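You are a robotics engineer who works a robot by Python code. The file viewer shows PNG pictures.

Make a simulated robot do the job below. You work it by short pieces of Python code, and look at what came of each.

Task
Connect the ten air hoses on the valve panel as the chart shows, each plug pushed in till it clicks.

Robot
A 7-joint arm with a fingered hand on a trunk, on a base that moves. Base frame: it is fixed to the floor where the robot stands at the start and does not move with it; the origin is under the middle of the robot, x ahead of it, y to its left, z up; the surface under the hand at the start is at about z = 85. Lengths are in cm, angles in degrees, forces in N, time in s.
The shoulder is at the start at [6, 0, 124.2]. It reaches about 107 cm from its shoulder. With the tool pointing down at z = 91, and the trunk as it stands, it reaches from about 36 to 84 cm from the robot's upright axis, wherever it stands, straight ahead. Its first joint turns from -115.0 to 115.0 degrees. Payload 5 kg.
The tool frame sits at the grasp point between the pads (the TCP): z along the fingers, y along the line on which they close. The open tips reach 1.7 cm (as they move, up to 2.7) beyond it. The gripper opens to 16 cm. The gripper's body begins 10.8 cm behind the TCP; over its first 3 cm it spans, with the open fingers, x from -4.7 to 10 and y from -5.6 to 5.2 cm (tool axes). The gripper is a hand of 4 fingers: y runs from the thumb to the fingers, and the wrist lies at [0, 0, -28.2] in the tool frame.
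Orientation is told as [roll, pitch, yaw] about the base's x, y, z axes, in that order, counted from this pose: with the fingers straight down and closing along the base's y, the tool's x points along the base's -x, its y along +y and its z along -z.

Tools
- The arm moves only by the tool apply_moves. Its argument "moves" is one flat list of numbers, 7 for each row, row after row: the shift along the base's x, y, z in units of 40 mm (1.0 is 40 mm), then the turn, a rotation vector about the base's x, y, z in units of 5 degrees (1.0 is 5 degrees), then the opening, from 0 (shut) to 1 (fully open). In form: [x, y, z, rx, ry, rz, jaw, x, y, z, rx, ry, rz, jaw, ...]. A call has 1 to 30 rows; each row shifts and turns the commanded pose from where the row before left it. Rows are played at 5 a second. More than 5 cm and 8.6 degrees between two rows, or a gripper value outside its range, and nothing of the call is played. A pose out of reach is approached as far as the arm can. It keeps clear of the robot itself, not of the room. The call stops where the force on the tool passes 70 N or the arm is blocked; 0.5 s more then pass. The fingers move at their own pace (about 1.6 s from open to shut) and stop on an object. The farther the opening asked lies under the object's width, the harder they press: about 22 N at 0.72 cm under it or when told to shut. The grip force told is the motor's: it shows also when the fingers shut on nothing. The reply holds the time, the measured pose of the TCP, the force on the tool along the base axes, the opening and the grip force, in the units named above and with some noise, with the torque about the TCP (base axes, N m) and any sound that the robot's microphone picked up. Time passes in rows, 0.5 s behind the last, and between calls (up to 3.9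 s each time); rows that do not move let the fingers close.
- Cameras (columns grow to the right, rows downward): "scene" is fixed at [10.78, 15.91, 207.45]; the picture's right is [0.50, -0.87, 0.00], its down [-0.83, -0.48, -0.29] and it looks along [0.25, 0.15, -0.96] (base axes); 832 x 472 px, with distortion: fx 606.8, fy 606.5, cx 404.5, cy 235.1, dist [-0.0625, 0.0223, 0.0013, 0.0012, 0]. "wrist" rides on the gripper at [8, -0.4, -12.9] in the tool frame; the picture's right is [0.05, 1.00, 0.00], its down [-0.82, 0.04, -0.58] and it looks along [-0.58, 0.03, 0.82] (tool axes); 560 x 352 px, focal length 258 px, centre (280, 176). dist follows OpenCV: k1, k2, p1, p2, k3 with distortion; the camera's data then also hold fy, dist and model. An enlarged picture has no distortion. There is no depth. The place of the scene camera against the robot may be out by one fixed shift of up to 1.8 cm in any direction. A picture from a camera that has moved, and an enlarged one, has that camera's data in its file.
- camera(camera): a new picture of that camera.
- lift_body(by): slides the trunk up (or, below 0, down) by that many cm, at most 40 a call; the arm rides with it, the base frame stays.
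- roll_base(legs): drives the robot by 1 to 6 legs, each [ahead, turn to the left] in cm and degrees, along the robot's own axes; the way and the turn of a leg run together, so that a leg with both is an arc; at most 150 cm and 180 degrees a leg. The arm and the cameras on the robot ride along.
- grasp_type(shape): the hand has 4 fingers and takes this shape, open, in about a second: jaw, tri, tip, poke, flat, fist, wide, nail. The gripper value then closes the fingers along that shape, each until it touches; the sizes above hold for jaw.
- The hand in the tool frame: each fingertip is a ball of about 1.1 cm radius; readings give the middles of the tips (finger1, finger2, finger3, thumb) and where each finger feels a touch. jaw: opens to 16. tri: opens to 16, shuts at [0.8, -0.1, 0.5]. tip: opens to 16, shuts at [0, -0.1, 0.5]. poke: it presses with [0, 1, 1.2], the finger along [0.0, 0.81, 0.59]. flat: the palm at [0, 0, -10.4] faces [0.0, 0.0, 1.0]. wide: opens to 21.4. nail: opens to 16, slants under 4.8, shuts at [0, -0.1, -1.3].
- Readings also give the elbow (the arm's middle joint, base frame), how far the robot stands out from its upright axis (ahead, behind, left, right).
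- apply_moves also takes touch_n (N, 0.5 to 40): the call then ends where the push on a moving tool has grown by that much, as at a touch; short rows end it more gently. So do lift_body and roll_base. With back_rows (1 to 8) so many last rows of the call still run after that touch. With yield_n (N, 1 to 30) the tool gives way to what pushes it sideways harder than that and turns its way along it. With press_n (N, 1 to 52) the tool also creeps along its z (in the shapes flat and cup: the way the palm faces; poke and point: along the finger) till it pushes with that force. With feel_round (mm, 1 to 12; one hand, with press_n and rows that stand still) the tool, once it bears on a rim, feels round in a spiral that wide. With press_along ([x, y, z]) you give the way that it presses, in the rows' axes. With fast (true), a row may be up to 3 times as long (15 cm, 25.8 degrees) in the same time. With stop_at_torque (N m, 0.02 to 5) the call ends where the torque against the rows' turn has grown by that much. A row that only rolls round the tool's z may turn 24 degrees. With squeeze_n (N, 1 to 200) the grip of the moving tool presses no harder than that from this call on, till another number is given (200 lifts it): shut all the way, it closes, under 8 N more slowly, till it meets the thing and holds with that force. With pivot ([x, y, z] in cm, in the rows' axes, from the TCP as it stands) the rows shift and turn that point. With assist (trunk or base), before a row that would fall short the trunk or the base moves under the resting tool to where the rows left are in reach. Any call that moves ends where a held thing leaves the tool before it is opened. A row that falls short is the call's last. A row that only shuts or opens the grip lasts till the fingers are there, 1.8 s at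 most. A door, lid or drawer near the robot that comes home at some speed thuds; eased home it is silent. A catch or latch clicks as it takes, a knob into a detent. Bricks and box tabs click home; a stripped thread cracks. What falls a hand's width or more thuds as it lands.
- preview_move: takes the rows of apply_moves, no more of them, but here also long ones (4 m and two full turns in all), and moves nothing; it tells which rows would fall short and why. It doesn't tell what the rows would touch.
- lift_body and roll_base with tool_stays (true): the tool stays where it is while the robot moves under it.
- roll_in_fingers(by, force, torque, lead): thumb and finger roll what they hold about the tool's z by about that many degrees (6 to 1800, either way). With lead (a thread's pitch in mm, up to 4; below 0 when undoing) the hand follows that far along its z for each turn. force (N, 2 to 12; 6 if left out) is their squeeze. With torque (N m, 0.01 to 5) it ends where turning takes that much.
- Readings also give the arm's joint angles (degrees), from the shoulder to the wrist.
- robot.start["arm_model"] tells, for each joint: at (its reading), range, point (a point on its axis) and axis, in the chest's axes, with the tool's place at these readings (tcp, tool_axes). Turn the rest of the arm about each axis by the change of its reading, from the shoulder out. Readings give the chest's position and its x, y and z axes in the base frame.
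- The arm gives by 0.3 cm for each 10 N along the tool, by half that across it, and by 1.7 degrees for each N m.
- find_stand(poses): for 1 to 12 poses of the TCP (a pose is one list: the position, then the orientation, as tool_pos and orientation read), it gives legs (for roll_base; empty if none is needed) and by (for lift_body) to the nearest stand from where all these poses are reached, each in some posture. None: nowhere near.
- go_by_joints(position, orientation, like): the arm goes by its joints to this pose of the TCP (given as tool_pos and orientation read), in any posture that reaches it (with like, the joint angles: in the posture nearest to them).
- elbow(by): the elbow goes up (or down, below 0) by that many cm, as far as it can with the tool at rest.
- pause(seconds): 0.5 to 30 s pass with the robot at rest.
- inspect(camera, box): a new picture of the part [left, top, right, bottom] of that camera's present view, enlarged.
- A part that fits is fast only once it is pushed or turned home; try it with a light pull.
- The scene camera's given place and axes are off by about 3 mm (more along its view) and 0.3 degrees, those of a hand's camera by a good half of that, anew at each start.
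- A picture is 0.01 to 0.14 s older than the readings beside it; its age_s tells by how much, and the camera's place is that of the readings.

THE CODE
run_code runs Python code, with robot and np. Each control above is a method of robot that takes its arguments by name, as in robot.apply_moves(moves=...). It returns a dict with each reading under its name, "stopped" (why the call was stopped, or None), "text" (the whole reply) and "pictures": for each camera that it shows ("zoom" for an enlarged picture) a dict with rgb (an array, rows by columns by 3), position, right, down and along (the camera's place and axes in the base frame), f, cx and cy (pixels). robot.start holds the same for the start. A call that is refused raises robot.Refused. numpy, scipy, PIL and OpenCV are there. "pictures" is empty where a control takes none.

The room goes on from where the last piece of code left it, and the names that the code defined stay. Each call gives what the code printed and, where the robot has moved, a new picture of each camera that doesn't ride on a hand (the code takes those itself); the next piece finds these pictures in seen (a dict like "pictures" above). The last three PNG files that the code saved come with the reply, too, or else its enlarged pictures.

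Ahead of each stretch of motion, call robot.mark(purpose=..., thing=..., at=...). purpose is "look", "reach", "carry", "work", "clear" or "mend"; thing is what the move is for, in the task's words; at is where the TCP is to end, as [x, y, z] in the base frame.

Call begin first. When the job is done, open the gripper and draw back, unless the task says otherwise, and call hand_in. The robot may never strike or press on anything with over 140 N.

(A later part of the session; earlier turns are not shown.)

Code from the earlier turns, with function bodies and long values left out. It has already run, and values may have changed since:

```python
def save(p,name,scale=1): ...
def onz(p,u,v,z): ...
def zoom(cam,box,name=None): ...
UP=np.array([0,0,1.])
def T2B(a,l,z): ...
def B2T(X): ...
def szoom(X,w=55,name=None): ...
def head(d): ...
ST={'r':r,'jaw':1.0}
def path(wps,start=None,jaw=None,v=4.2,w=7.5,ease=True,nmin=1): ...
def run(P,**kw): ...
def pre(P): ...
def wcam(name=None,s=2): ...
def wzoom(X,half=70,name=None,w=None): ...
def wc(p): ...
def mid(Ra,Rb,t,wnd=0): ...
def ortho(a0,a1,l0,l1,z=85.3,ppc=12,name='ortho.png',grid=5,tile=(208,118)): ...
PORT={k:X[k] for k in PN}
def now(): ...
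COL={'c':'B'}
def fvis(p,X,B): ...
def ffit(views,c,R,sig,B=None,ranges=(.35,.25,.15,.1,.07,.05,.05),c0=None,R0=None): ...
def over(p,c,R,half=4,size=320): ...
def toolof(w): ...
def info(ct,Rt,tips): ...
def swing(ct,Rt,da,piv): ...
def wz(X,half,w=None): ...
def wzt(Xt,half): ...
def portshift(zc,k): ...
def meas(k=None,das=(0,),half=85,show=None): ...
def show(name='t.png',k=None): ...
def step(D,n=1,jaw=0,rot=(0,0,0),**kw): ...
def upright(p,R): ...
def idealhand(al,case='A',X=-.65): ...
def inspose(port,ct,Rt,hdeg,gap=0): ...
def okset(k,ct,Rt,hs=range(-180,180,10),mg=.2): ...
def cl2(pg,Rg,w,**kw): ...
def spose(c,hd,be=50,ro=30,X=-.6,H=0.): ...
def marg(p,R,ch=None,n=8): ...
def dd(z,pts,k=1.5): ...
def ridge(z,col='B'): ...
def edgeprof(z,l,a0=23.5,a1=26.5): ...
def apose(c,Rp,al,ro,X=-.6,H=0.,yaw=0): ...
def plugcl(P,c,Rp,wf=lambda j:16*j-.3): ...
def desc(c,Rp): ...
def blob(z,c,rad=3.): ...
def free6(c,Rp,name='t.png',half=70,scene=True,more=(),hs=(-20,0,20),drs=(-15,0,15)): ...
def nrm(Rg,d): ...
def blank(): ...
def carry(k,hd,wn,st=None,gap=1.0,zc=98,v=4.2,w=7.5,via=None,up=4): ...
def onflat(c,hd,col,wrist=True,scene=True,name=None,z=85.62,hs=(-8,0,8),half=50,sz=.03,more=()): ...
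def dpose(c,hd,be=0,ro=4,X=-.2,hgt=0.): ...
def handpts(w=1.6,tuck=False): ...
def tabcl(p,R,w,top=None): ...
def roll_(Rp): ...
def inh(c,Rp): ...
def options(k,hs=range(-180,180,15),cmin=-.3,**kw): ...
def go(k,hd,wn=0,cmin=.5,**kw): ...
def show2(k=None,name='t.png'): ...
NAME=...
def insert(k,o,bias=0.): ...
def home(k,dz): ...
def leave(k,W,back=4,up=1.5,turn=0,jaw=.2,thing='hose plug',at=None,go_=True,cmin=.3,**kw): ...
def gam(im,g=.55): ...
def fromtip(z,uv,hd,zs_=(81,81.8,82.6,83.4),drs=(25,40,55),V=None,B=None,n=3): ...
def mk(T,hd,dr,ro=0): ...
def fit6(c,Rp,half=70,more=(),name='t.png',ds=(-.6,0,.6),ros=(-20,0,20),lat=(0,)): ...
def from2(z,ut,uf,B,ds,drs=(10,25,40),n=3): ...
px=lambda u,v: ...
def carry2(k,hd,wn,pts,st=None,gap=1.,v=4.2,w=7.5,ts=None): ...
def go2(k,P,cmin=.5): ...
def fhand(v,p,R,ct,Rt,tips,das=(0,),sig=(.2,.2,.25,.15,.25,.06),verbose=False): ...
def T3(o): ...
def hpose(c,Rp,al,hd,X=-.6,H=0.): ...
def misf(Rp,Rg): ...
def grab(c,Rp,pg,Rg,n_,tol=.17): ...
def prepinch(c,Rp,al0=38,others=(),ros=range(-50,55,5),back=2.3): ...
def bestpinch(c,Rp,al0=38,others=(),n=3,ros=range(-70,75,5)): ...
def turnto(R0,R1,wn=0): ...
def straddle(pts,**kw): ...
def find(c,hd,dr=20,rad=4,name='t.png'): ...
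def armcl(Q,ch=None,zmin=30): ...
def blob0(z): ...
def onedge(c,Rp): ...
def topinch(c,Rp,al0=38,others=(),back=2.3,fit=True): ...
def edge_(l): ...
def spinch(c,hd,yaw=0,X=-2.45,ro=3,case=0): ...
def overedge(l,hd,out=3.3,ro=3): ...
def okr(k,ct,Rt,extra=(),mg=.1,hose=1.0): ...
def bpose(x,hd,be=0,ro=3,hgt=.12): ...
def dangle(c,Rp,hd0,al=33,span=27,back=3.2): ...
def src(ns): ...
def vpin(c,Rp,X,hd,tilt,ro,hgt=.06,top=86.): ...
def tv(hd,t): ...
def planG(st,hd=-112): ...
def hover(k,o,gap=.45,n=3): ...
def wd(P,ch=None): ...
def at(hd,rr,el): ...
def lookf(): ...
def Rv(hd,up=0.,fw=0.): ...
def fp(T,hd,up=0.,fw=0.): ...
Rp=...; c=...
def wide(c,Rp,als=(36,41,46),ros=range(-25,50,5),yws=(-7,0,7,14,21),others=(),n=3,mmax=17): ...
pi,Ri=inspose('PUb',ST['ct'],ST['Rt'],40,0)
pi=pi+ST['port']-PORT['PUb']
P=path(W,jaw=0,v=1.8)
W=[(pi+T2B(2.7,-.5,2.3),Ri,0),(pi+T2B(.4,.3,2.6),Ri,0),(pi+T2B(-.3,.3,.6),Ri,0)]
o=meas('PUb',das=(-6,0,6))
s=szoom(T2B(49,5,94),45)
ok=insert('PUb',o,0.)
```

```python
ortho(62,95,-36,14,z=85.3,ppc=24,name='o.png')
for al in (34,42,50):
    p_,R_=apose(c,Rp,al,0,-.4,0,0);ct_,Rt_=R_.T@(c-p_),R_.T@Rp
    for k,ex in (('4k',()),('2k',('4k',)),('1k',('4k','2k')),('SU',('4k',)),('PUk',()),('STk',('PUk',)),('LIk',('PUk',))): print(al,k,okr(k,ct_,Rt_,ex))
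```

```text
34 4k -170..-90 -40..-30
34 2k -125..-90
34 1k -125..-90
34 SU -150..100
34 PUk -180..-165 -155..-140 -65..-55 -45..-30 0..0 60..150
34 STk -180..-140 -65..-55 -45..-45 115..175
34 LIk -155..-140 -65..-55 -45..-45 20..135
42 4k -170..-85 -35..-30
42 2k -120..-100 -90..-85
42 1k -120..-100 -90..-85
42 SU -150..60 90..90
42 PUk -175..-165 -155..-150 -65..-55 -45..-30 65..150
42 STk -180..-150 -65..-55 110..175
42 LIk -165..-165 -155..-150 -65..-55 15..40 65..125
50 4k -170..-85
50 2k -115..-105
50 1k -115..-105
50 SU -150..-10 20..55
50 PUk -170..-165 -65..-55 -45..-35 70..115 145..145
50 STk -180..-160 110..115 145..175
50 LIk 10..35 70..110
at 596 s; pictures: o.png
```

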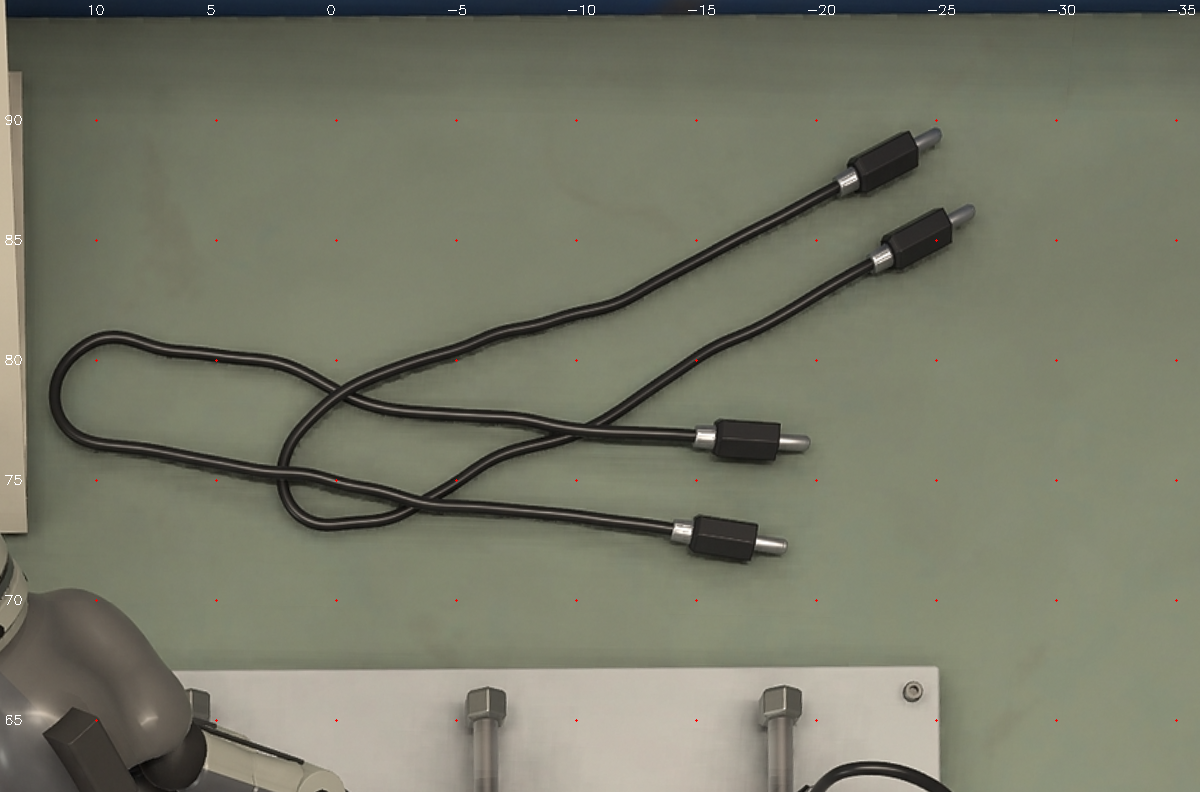

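```python
def out(k,back=2.5,up=9,jaw=.17,side=0.):
    """open and lift out of the hoses, stopping at any pull"""
    p,R=now();h=-R[:,2]*[1,1,0];h/=np.linalg.norm(h);p1=p+back*h+up*UP+side*R[:,1]
    P=path([(p+back*.85*h+up*.3*UP+side*.5*R[:,1],R,jaw),(p1,R,jaw)],jaw=jaw,v=2.5);t=pre(P)
    if not t.startswith('every'): print(t);return False
    robot.mark(purpose='clear',thing='hose plug in port '+NAME[k],at=p1.tolist());step([0,0,-.1],1,jaw)
    r=run(P,touch_n=7);return not r['stopped'] and np.linalg.norm(r['force'])<2.5
ck,Rk=onflat(T2B(76.5,-17.2,85.62),-93,'K',wrist=False)
pg,Rg=spinch(ck,head(Rk[:,0]),0,X=-2.7,ro=5);print(cl2(pg,Rg,1.3)[:3],cl2(pg,Rg,0.)[:3])
if out('PUb',back=2.2,up=10):
    p,R=now();f=turnto(R,Rg)
    P=path([(T2B(60,-2,107),f(.35,.6),.15),(T2B(73,-13,101),f(.85,1),.11),(pg+3.5*UP,Rg,.09)],w=8.3);t=pre(P);cl=[cl2(p,R,2.)[0][:2] for p,R,j in P[1:]];print(t,cl[::2])
    if t.startswith('every') and min(cl)[0]>.3:
        robot.mark(purpose='reach',thing='black hose plug',at=pg.tolist());r=run(P)
        ck,Rk=onflat(ck,-93,'K',scene=False,name='t.png')
w=wcam('w.png',1.5)
```

```text
plug [ 76.52 -16.96  85.63] hd -93 droop 1 roll -1 q 0.62 s 2.5
[(0.2, 'T', [-1, -2, 2]), (0.5, 'b25', [3, 12, -1]), (0.7, 'b0', [3, 10, 0])] [(0.2, 'T', [-1, -1, 2]), (0.5, 'b25', [3, 12, -1]), (0.7, 'b0', [3, 10, 0])]
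t 601.3 T [ 52.06   7.49 102.16] o [-4.7, -45.3, -102.0] F [0.0, -0.5, 0.8] M [0.0, 0.01, -0.01] w 2.95 g 0.0 q [-42  62 -21  78 -32 103  28] stop: None
   | joints allow a turn about the tool's z of: [210.0, -220.0]
turn -138
every row is in reach [(3.5, 'chart'), (2.7, 'chart'), (4.1, 'chart'), (8.5, 'chart'), (10.7, 'chart'), (12.9, 'chart'), (11.0, 'GRk'), (8.6, 'GRk'), (4.4, 'GRk'), (3.6, 'GRk')]
t 605.5 T [ 76.43 -14.27  90.78] o [5.1, 0.0, 117.8] F [-0.2, 0.8, -0.9] M [0.0, -0.02, 0.02] w 1.58 g 0.1 q [-14  84 -44  44  24  83 133] stop: None
   | joints allow a turn about the tool's z of: [50.0, -330.0]
plug [ 76.39 -16.9   85.63] hd -88 droop 3 roll -0 q 0.34 s 1.2
at 605 s; pictures: scene, t.png, w.png
```

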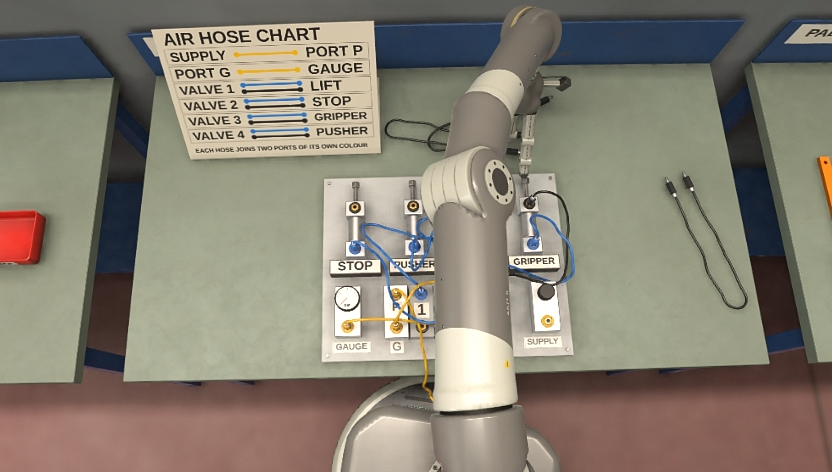

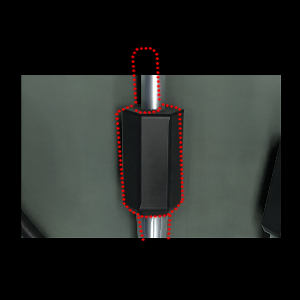

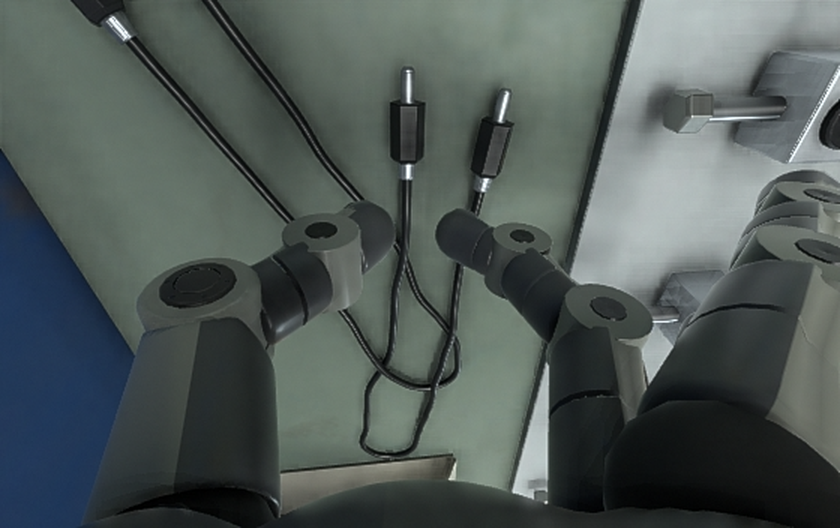

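```python
def tp(a,l,hd,ro=5): return (*dpose(T2B(a,l,85.62),hd,X=0,hgt=.12,ro=ro),0)
pg,Rg=spinch(ck,-92,0,X=-2.7,ro=5)
W=[tp(77.4,-22,-90),tp(76.8,-31,-106),tp(71.5,-39.5,-132),tp(60,-43,-150),tp(42,-42,-152),tp(32,-42.5,-146,4)]+overedge(-46,-142,out=4.3,ro=4)
P=path(W,start=(pg,Rg),jaw=0,v=3.6);print(len(P),[cl2(p,R,0.)[1][:2] for p,R,j in P[::2]]);print(pre([(*now(),0)]+P));blank()
```

```text
25 [(0.4, 'b25'), (0.5, 'b25'), (1.0, 'b0'), (1.1, 'b0'), (3.2, 'b0'), (5.1, 'b0'), (5.5, 'b0'), (5.6, 'b0'), (5.0, 'b0'), (4.7, 'b0'), (5.1, 'b0'), (9.9, 'b0'), (14.7, 'b0')]
would fall short: row 4, 5, 6 (row 4: the arm is stretched; short by 1.2 cm and 0.0 degrees; another posture of the arm reaches the last pose; with assist the robot looks for a place from which the rows are in reach)
at 605 s; pictures: scene, t.png
```

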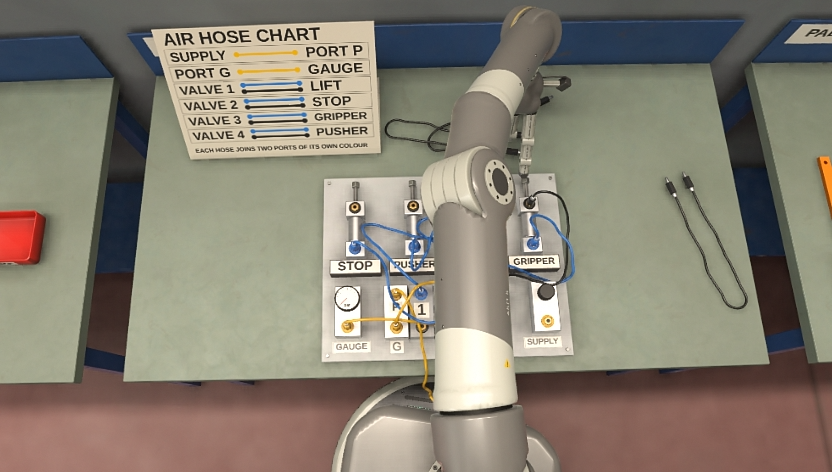

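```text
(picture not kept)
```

```python
W=[tp(76.4,-20.5,-95),tp(73.2,-29,-114),tp(67.5,-37.5,-136),tp(58,-42,-150),tp(42,-42,-152),tp(32,-42.5,-146,4)]+overedge(-46,-142,out=4.3,ro=4)
P=path(W,start=(pg,Rg),jaw=0,v=3.6);cl=[cl2(p,R,0.)[1][:2] for p,R,j in P];t=pre([(*now(),0)]+P);print(len(P),cl[::2],t)
if t.startswith('every'):
    r=run(path([(pg,Rg,.09)],v=1.5));r=step([0,0,0],1,0,squeeze_n=4);r=step([0,0,0],2,0);print(r['fingertips'])
    P=path(W,jaw=0,v=3.6);robot.mark(purpose='work',thing='slide the black hose plug over the bench edge for a grip',at=W[-1][0].tolist());r=run(P[:12]);w=wcam('w.png',1.4)
else: blank()
```

```text
23 [(0.4, 'b25'), (0.7, 'b0'), (0.5, 'b25'), (0.6, 'b0'), (2.6, 'b0'), (4.3, 'b0'), (5.2, 'b0'), (4.9, 'b0'), (4.8, 'b0'), (5.1, 'b0'), (9.9, 'b0'), (14.7, 'b0')] every row is in reach
t 606.7 T [ 76.48 -14.25  87.43] o [4.6, -0.2, 119.2] F [-0.6, -0.4, 0.6] M [0.0, 0.01, -0.01] w 1.58 g 0.2 q [-13  87 -43  41  25  80 134] stop: None
   | joints allow a turn about the tool's z of: [40.0, -330.0]
[[2.93, 10.58, -0.07], [0.04, 0.64, 0.74], [-3.03, 10.6, -0.15], [-0.02, -1.03, 0.5]]
t 612.0 T [ 58.   -42.    87.35] o [4.8, 0.2, 61.7] F [-0.3, 0.0, 0.6] M [0.01, 0.01, 0.0] w 0.0 g 3.3 q [  6  82 -48  63  39  74 153] stop: None
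   | joints allow a turn about the tool's z of: [30.0, -360.0]
at 612 s; pictures: scene, w.png
```

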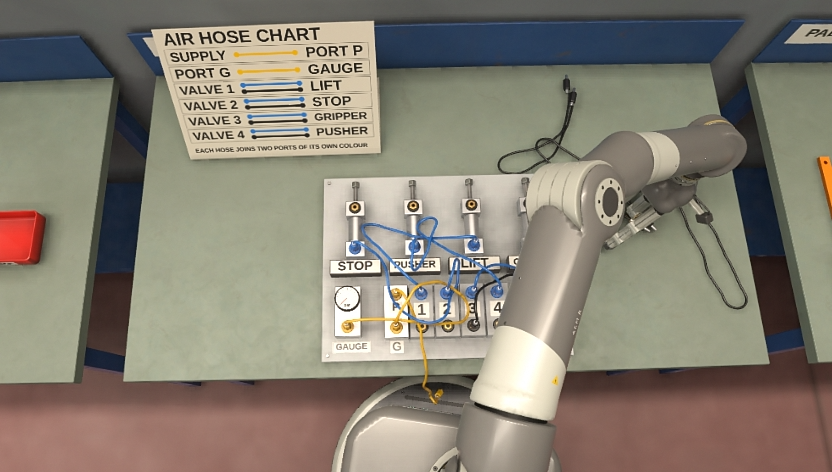

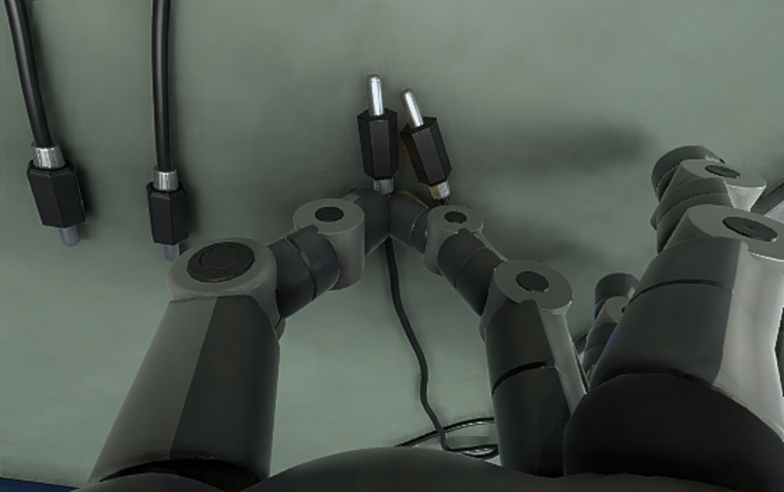

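```python
ortho(58,94,-45,-2,z=85.3,ppc=24,name='o.png')
```

```text
at 613 s; pictures: o.png
```

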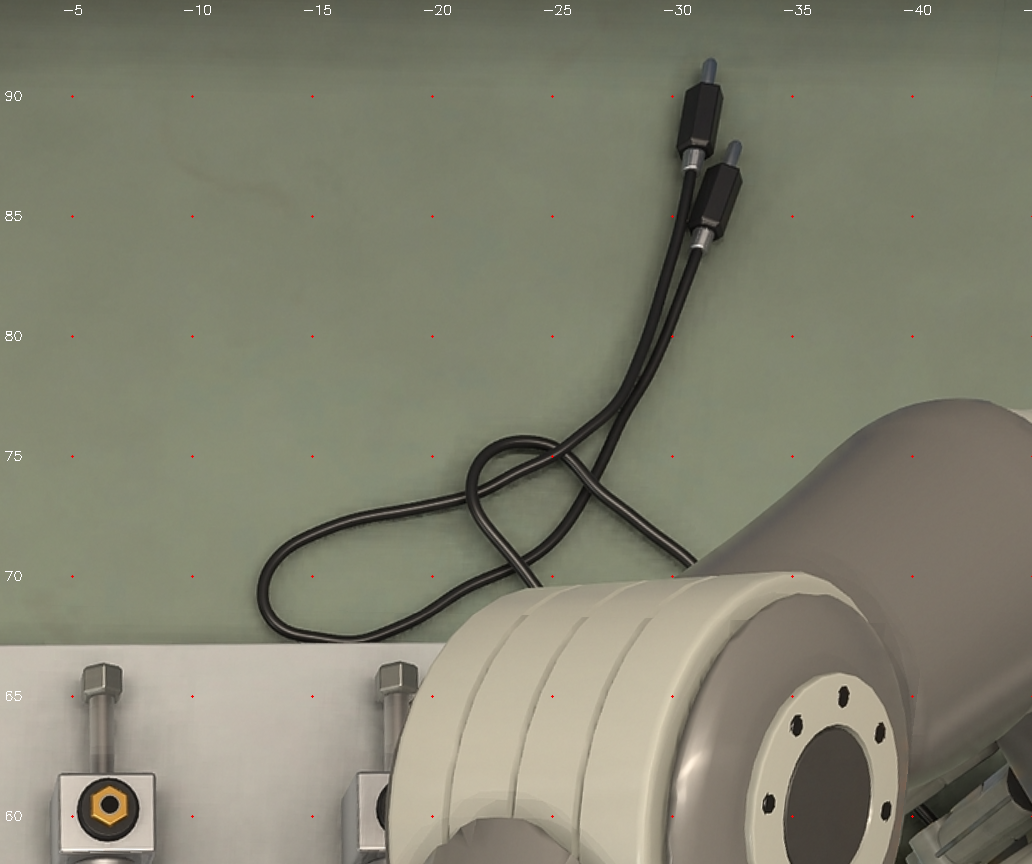

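```python
W=[tp(48,-41,-155),tp(38,-40.5,-150),tp(31,-45,-132,4)]+overedge(-50.5,-132,out=4.3,ro=4)
P=path(W,jaw=0,v=3.2);cl=[cl2(p,R,0.)[1][:2] for p,R,j in P];t=pre(P);print(len(P),cl[::2],t)
if t.startswith('every'):
    robot.mark(purpose='work',thing='slide the black hose plug over the bench edge for a grip',at=W[-1][0].tolist());r=run(P);w=wcam('w.png',1.4)
else: blank()
```

```text
16 [(5.0, 'b0'), (4.4, 'b0'), (3.9, 'b0'), (3.5, 'b0'), (4.6, 'b0'), (8.9, 'b0'), (14.2, 'b0'), (20.0, 'b0')] every row is in reach
t 616.7 T [ 21.84 -53.69  86.52] o [4.2, 0.0, 79.1] F [0.1, -0.2, -0.9] M [0.04, 0.02, 0.02] w 0.0 g 3.9 q [ 32  71 -42  93  46  53  97] stop: None
   | joints allow a turn about the tool's z of: [90.0, -350.0]
at 617 s; pictures: scene, w.png
```

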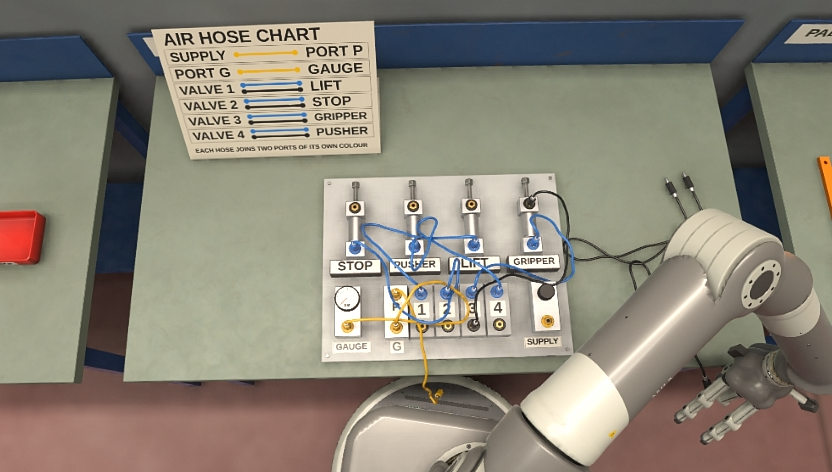

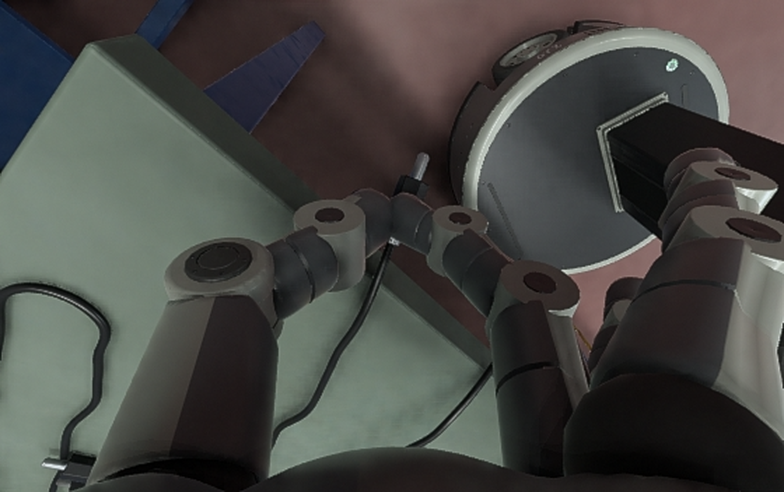

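```python
r=step([0,0,.3],1,.17);p,R=now();COL['c']='K'
ortho(15,66,-66,-20,z=85.3,ppc=17,name='o.png');w=wcam('w.png',1.6)
z=wzoom(p+R@np.array([0,0,2.6]),110);save(gam(z['rgb'],.6),'z.png',1.3)
```

```text
at 619 s; pictures: scene, o.png, w.png, z.png
```

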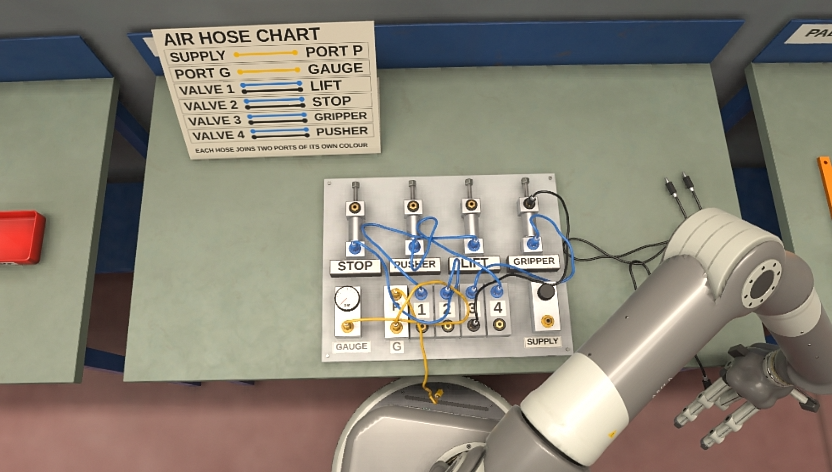

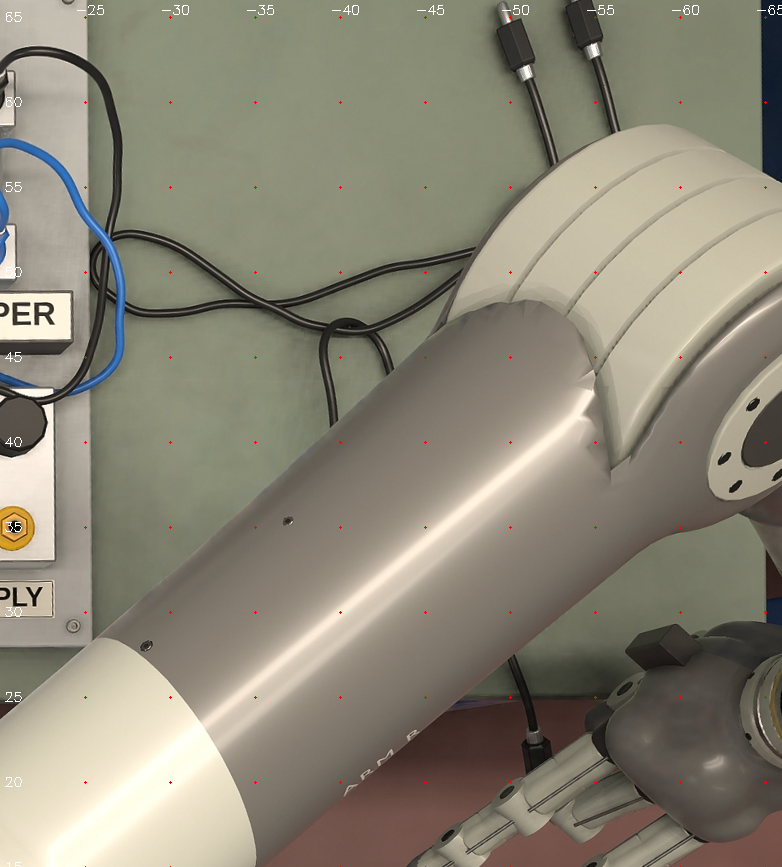

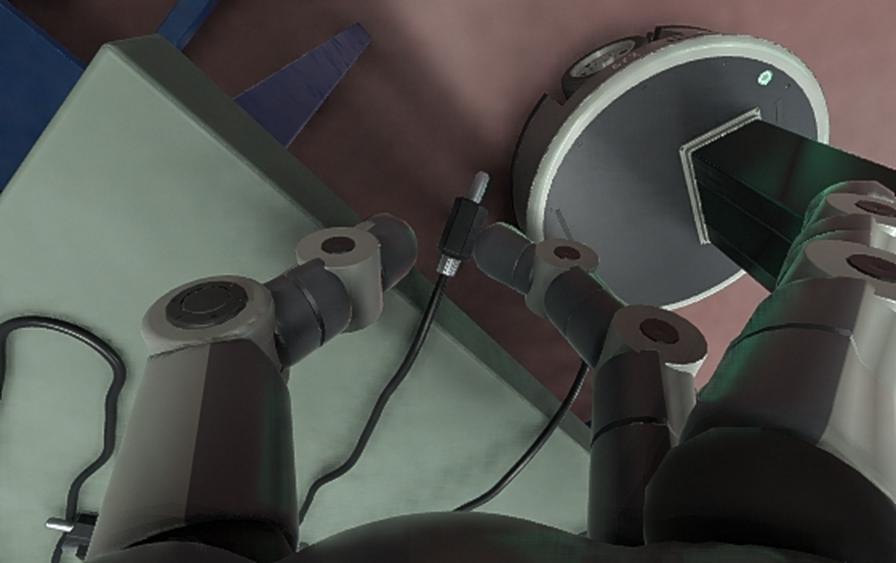

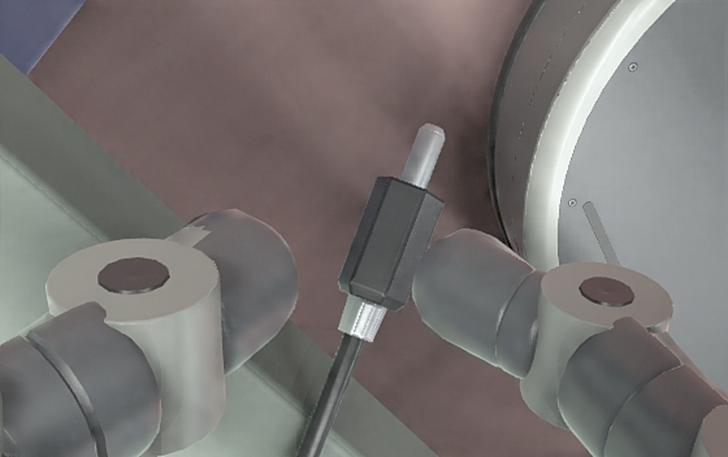

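```python
wv=wc(w)
for uv in ((47,523),(80,530),(75,480),(120,370),(20,322),(585,365),(460,508),(300,520)): print(uv,B2T(onz(wv,uv[0]/1.6,uv[1]/1.6,85.3)))
c,Rp=find(p+R@np.array([0.3,0.4,2.4]),-150,25,3);print(onedge(c,Rp)[1])
z=zoom('wrist',[0,260,146,352]);save(gam(z['rgb'],.6),'z.png',1.3)
```

```text
(47, 523) [ 53.79 -54.55  85.3 ]
(80, 530) [ 53.46 -52.74  85.3 ]
(75, 480) [ 47.89 -55.59  85.3 ]
(120, 370) [ 37.57 -58.35  85.3 ]
(20, 322) [ 37.65 -62.4   85.3 ]
(585, 365) [ 21.13 -43.1   85.3 ]
(460, 508) [ 34.76 -36.26  85.3 ]
(300, 520) [ 43.28 -43.27  85.3 ]
plug [ 21.62 -52.61  83.39] hd -156 droop 28 roll -28 q 0.97 s 4.1 2nd [ 21.62 -52.62  83.41]
-0.23999999999999844
at 619 s; pictures: t.png, z.png
```

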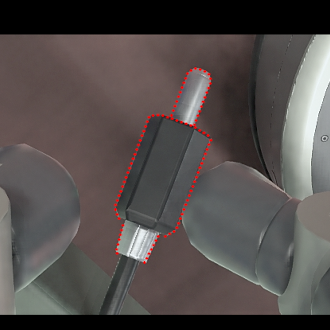

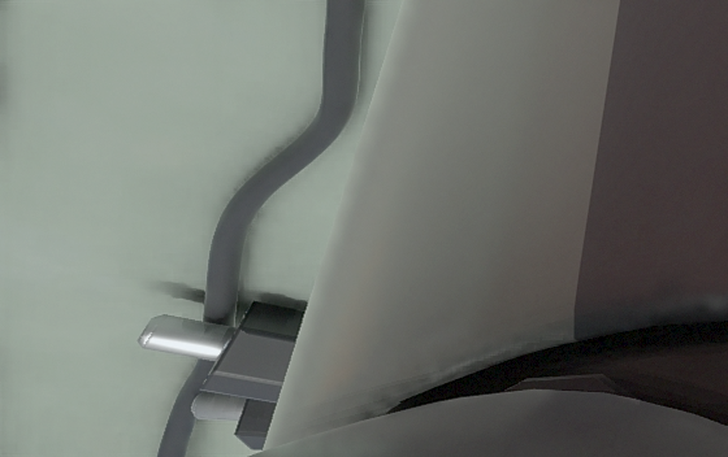

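```python
co,Ro=mk((21.5,-43,80.5),-160,55)
c,Rp,pg,Rg=topinch(c,Rp,35,others=[('o',(co,Ro))],back=2.6)
w=wcam('w.png',1.6);s=szoom(T2B(21,-45,81),50);save(gam(s['rgb'],.7),'s.png')
```

```text
cost 0.9 al 34 ro -10 X -0.45 H 0.00 yaw 0 cl 0.12 mis 8 sh 0.0 (1.0, 'o', [-3, 11, -3])
t 621.3 T [ 20.96 -52.26  86.23] o [-10.1, 26.8, 46.0] F [-0.5, 0.3, -0.2] M [-0.02, -0.03, 0.01] w 2.69 g 0.1 q [  4  86 -57 103  60  39 144] stop: None
   | joints allow a turn about the tool's z of: [40.0, -360.0]
plug [ 21.66 -52.62  83.2 ] hd -156 droop 25 roll -23 q 0.87 s 3.6 2nd [ 21.66 -52.62  83.19]
edge check 0.2
cost 0.8 al 40 ro -10 X -0.45 H 0.00 yaw 0 cl 0.09 mis 3 sh 0.0 (1.0, 'o', [-3, 11, -3])
cost 0.9 al 40 ro -10 X -0.30 H 0.00 yaw 0 cl 0.11 mis 3 sh 0.0 (1.0, 'o', [-3, 11, -3])
at 621 s; pictures: scene, t.png, w.png, s.png
```

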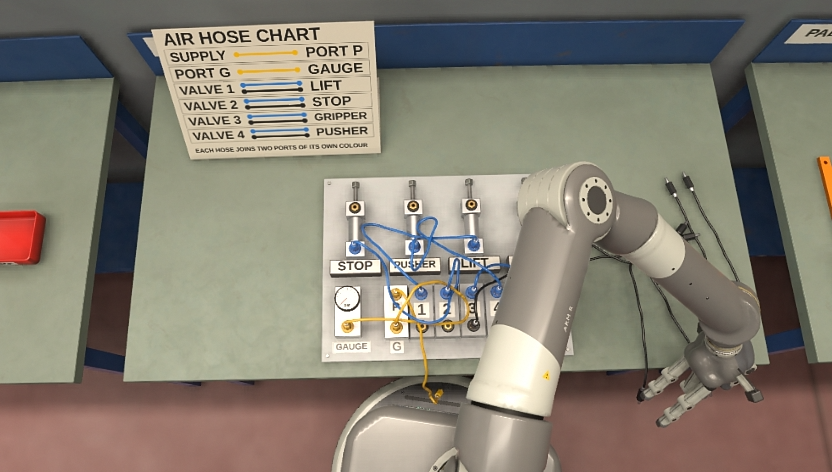

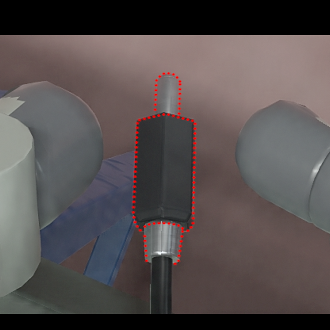

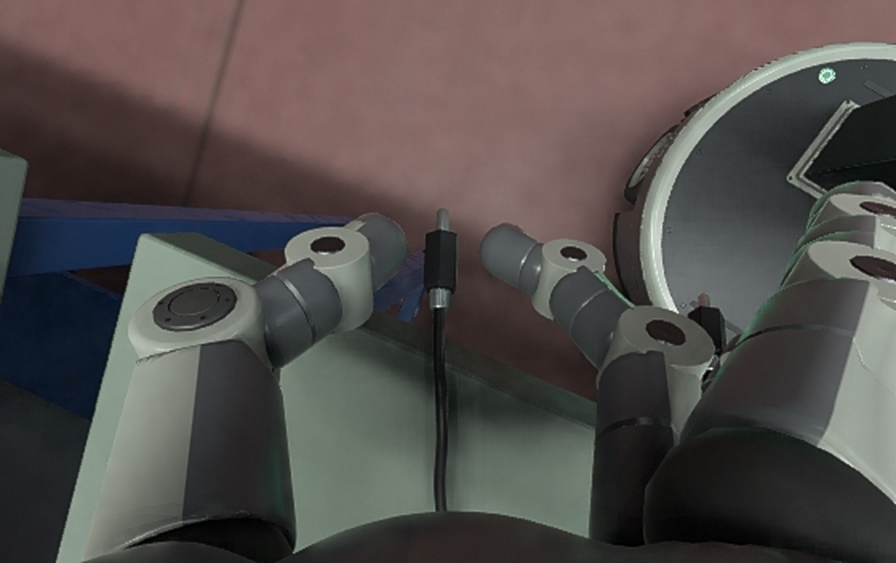

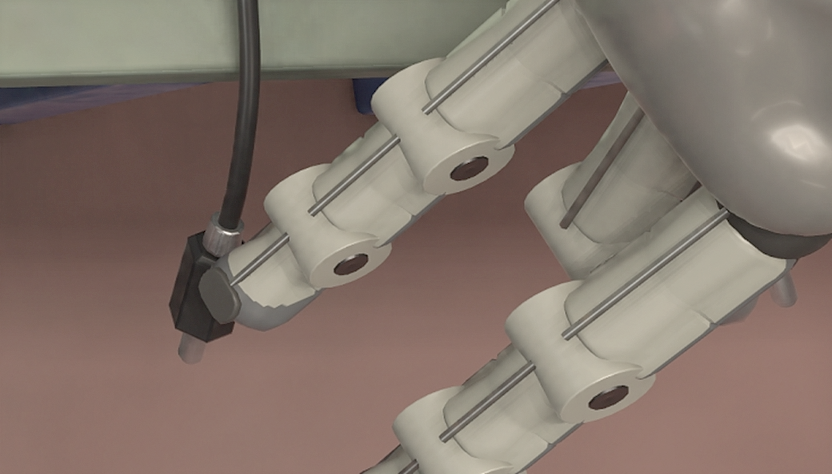

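```python
pg,Rg=apose(c,Rp,38,-9,-.4,.03,0);print(tabcl(pg,Rg,2.2))
if tabcl(pg,Rg,2.2)>0: print(grab(c,Rp,pg,Rg,nrm(Rg,Rp[:,0])));print(okr('4k',ST['ct'],ST['Rt']),'|',okr('2k',ST['ct'],ST['Rt']))
```

```text
-0.019527653452103833
at 621 s; pictures: none, as the robot has not moved
```

```python
pg,Rg=apose(c,Rp,39,-11,-.33,.03,0);print(tabcl(pg,Rg,2.2))
if tabcl(pg,Rg,2.2)>0: print(grab(c,Rp,pg,Rg,nrm(Rg,Rp[:,0])));print(okr('4k',ST['ct'],ST['Rt']),'|',okr('2k',ST['ct'],ST['Rt']))
```

```text
0.17900473147892804
t 622.1 T [ 21.92 -52.12  83.66] o [-11.0, 25.4, 46.0] F [-0.1, -0.2, 0.4] M [-0.01, -0.01, 0.03] w 2.45 g 0.1 q [  5  87 -55 102  64  36 143] stop: None
   | joints allow a turn about the tool's z of: [40.0, -360.0]
c [0.22 0.04 0.83] alpha 36.0 side 2.3 pinch X -0.40 H 0.04 q 0.82 tilt 61.7 
w 1.2 g 21.9 ['touch: [-, [-0.05, 0.62, 0.49], -, [0.03, -0.84, 0.27]]']
c [ 0.14 -0.24  0.79] alpha 36.6 side -2.5 pinch X -0.35 H 0.12 q 0.73 tilt 63.2 
True
-165..-85 -35..-25 | -120..-85 50..50
at 624 s; pictures: scene, t.png
```

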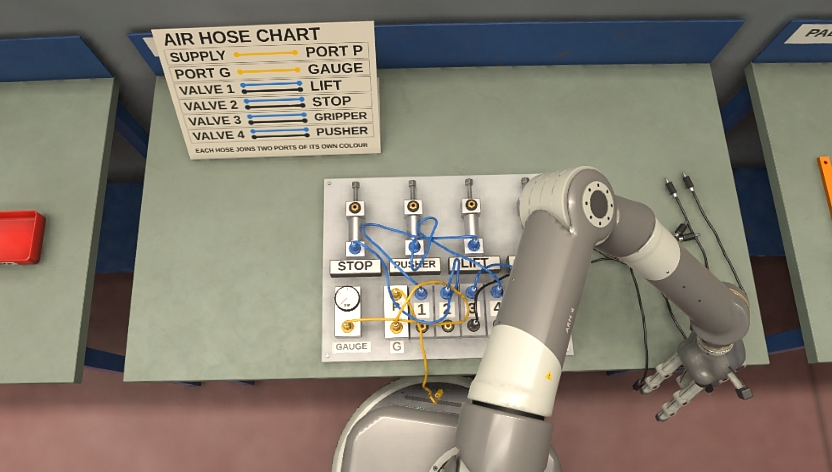

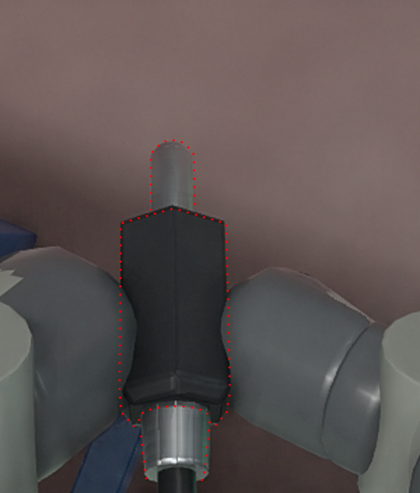

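```python
P=carry2('4k',-121,0,[(22.5,-51,91.5),(27,-38,98.5),(31,-20,100)],w=8,ts=[.1,.45,.85,.99]);o=go2('4k',P,cmin=.3);w=wcam('w.png',1.3)
```

```text
16 clear 2.1 every row is in reach
t 629.3 T [ 33.41 -10.33  94.36] o [3.4, -36.6, 85.2] F [-0.8, 0.1, -0.9] M [0.03, 0.01, 0.01] w 1.21 g 22.5 q [ 17  49 -24 140  69  63  65] stop: None
   | touch: [-, [-0.05, 0.59, 0.53], -, [0.02, -0.82, 0.24]]
   | joints allow a turn about the tool's z of: [120.0, -360.0]
c [ 0.21 -0.23  0.79] alpha 34.4 side -2.3 pinch X -0.39 H 0.06 q 0.75 tilt 2.5  | tip-port [-0.12  0.09  0.89] portshift [ 0.06 -0.07 -0.09] 0.96
at 630 s; pictures: scene, t.png, w.png
```

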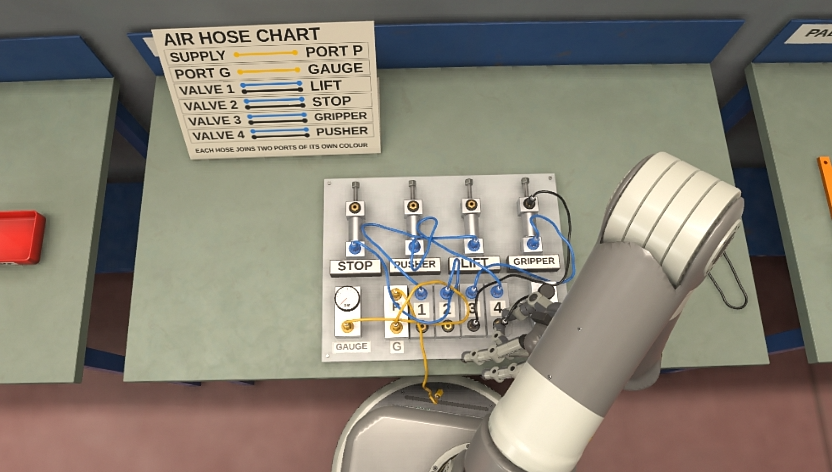

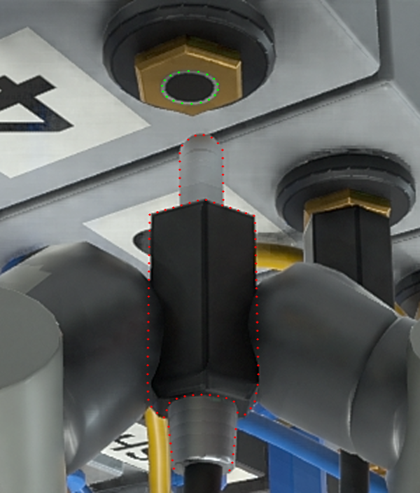

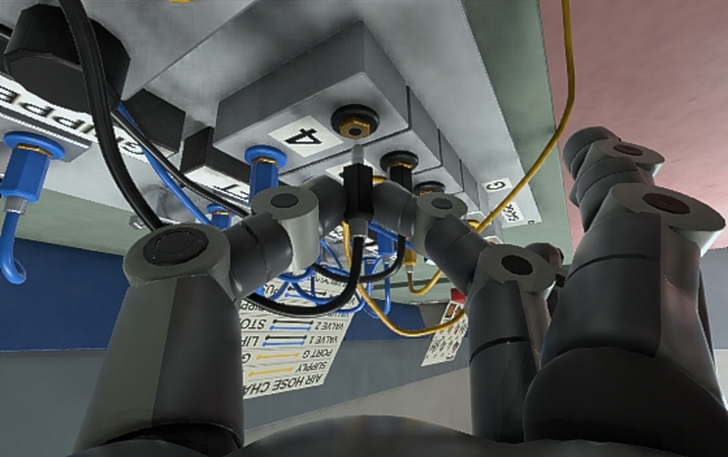

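```python
ok=insert('4k',o,0.);print(ok)
```

```text
enter depth 0.43 F [-1.5, 0.6, 3.6] None
push F [-0.5, 3.1, 14.9] snap True None ['heard: snap']
pull F [-0.9, 0.6, -9.3]
c [ 0.17 -0.22  0.88] alpha 36.8 side -1.9 pinch X -0.41 H 0.11 q 0.56 tilt 1.8  | tip-port [ 0.13 -0.09 -1.46] portshift [ 0.09 -0.14 -0.2 ] 0.34
True
at 634 s; pictures: scene, t.png
```

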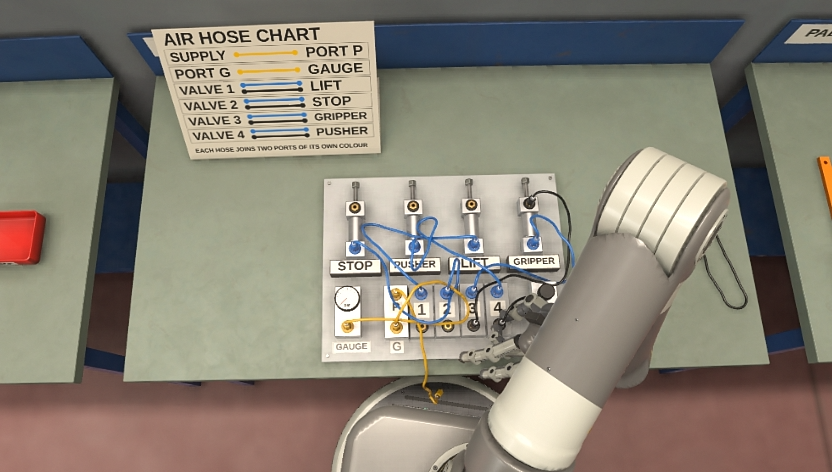

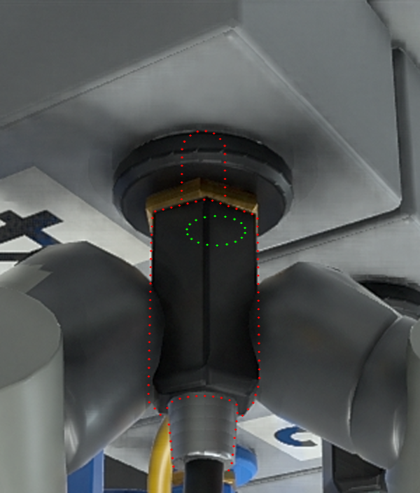

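```python
if out('4k',back=5,up=4):
    p,R=now();R1=Rv(-145,-4,12);f=turnto(R,R1)
    P=path([(T2B(25,-26,98),f(.5),.17),(T2B(20.5,-38,91),R1,.17)],w=8);t=pre(P);cl=[cl2(p,R,2.7)[0][:2] for p,R,j in P[1:]];print(t,cl,B2T(R1[:,2]))
    if t.startswith('every') and min(cl)[0]>.5:
        robot.mark(purpose='reach',thing='black hose plug',at=T2B(21,-40,82).tolist());r=run(P,touch_n=None) if False else run(P)
w=wcam('w.png',1.5)
```

```text
t 639.8 T [ 31.08 -14.59  96.23] o [2.7, -34.9, 85.5] F [-0.9, -0.3, 0.1] M [0.02, 0.0, 0.01] w 2.76 g 0.0 q [ 20  46 -29 139  60  64  67] stop: None
   | joints allow a turn about the tool's z of: [160.0, -360.0]
turn -20
every row is in reach [(5.2, 'SU'), (6.4, 'SU'), (7.8, 'b2'), (10.1, 'b2'), (9.9, 'T'), (8.0, 'T'), (5.9, 'T'), (4.9, 'T')] [-0.13 -0.18 -0.98]
t 641.8 T [ 20.66 -38.05  91.01] o [-3.8, 12.1, 66.3] F [0.6, -0.2, -0.4] M [0.03, 0.04, 0.0] w 2.75 g 0.1 q [  7  58 -46 131  86  29  90] stop: None
   | joints allow a turn about the tool's z of: [80.0, -360.0]
at 642 s; pictures: scene, w.png
```

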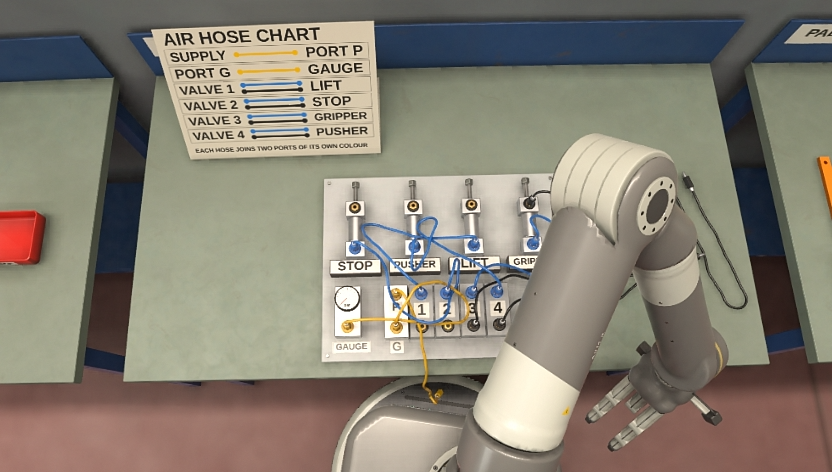

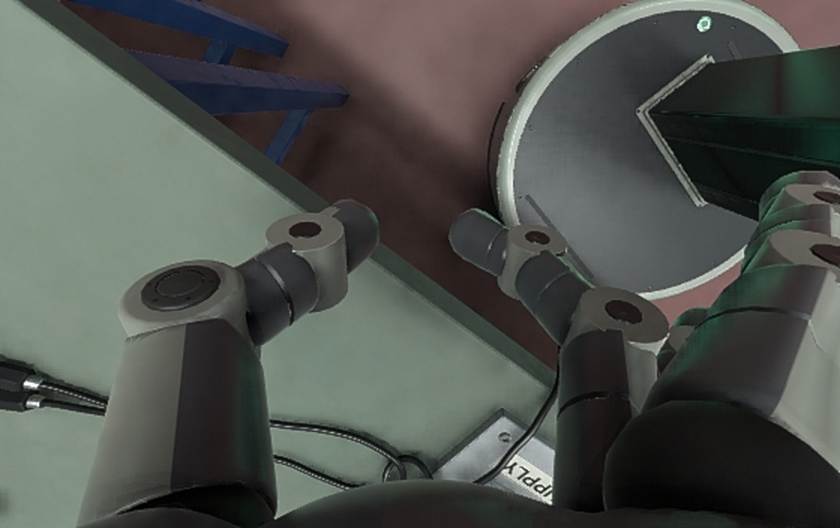

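```python
wv=wc(w)
for uv in ((558,375),(545,410),(480,480),(400,465),(15,378),(15,402),(270,423),(275,460)): print(uv,B2T(onz(wv,uv[0]/1.5,uv[1]/1.5,85.4)))
print(B2T(wv['position']),[B2T(onz(wv,559/1.5,347/1.5,zz)) for zz in (85,83,80)])
z=zoom('wrist',[230,200,450,338]);save(gam(z['rgb'],.6),'z.png',1.6)
```

```text
(558, 375) [ 23.52 -24.89  85.4 ]
(545, 410) [ 26.   -23.46  85.4 ]
(480, 480) [ 33.6  -22.21  85.4 ]
(400, 465) [ 36.35 -27.42  85.4 ]
(15, 378) [ 47.82 -52.09  85.4 ]
(15, 402) [ 50.07 -51.46  85.4 ]
(270, 423) [ 39.31 -36.6   85.4 ]
(275, 460) [ 42.18 -34.5   85.4 ]
[ 16.05 -40.54 105.31] [array([ 22.17, -26.07,  85.  ]), array([ 22.78, -24.65,  83.  ]), array([ 23.68, -22.51,  80.  ])]
at 642 s; pictures: z.png
```

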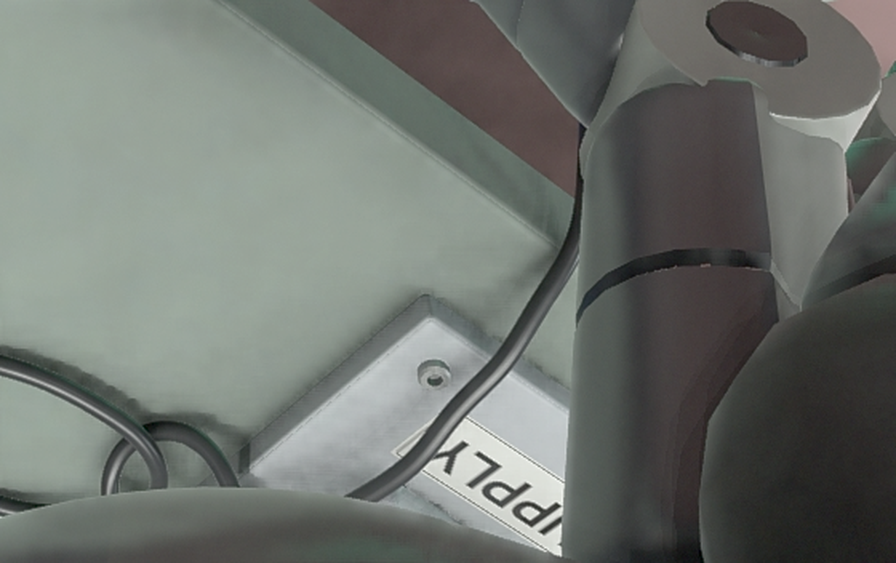

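```python
cB,RB=mk((22.3,-24.5,72),180,85);pg,Rg,n_=hpose(cB,RB,33,-128)
P=path([(T2B(17.5,-35,84),mid(now()[1],Rg,.55),.18),(pg+8*n_+3*UP,Rg,.18)],v=3,w=8);t=pre(P);cl=[round(tabcl(p,R,2.7),1) for p,R,j in P];print(t,cl)
if t.startswith('every') and min(cl)>.8:
    robot.mark(purpose='reach',thing='dangling black hose plug',at=pg.tolist());r=run(P)
w=wcam('w.png',1.5)
```

```text
every row is in reach [np.float64(4.9), np.float64(4.4), np.float64(4.0), np.float64(3.5), np.float64(3.1), np.float64(3.1), np.float64(3.1), np.float64(3.1), np.float64(3.0)]
t 644.0 T [ 17.23 -30.95  76.3 ] o [4.6, -29.6, 80.9] F [-0.1, -0.1, -0.4] M [0.01, 0.0, -0.02] w 2.75 g 0.1 q [ 47  78 -27 108  58  62  58] stop: None
   | joints allow a turn about the tool's z of: [130.0, -330.0]
at 644 s; pictures: scene, w.png
```

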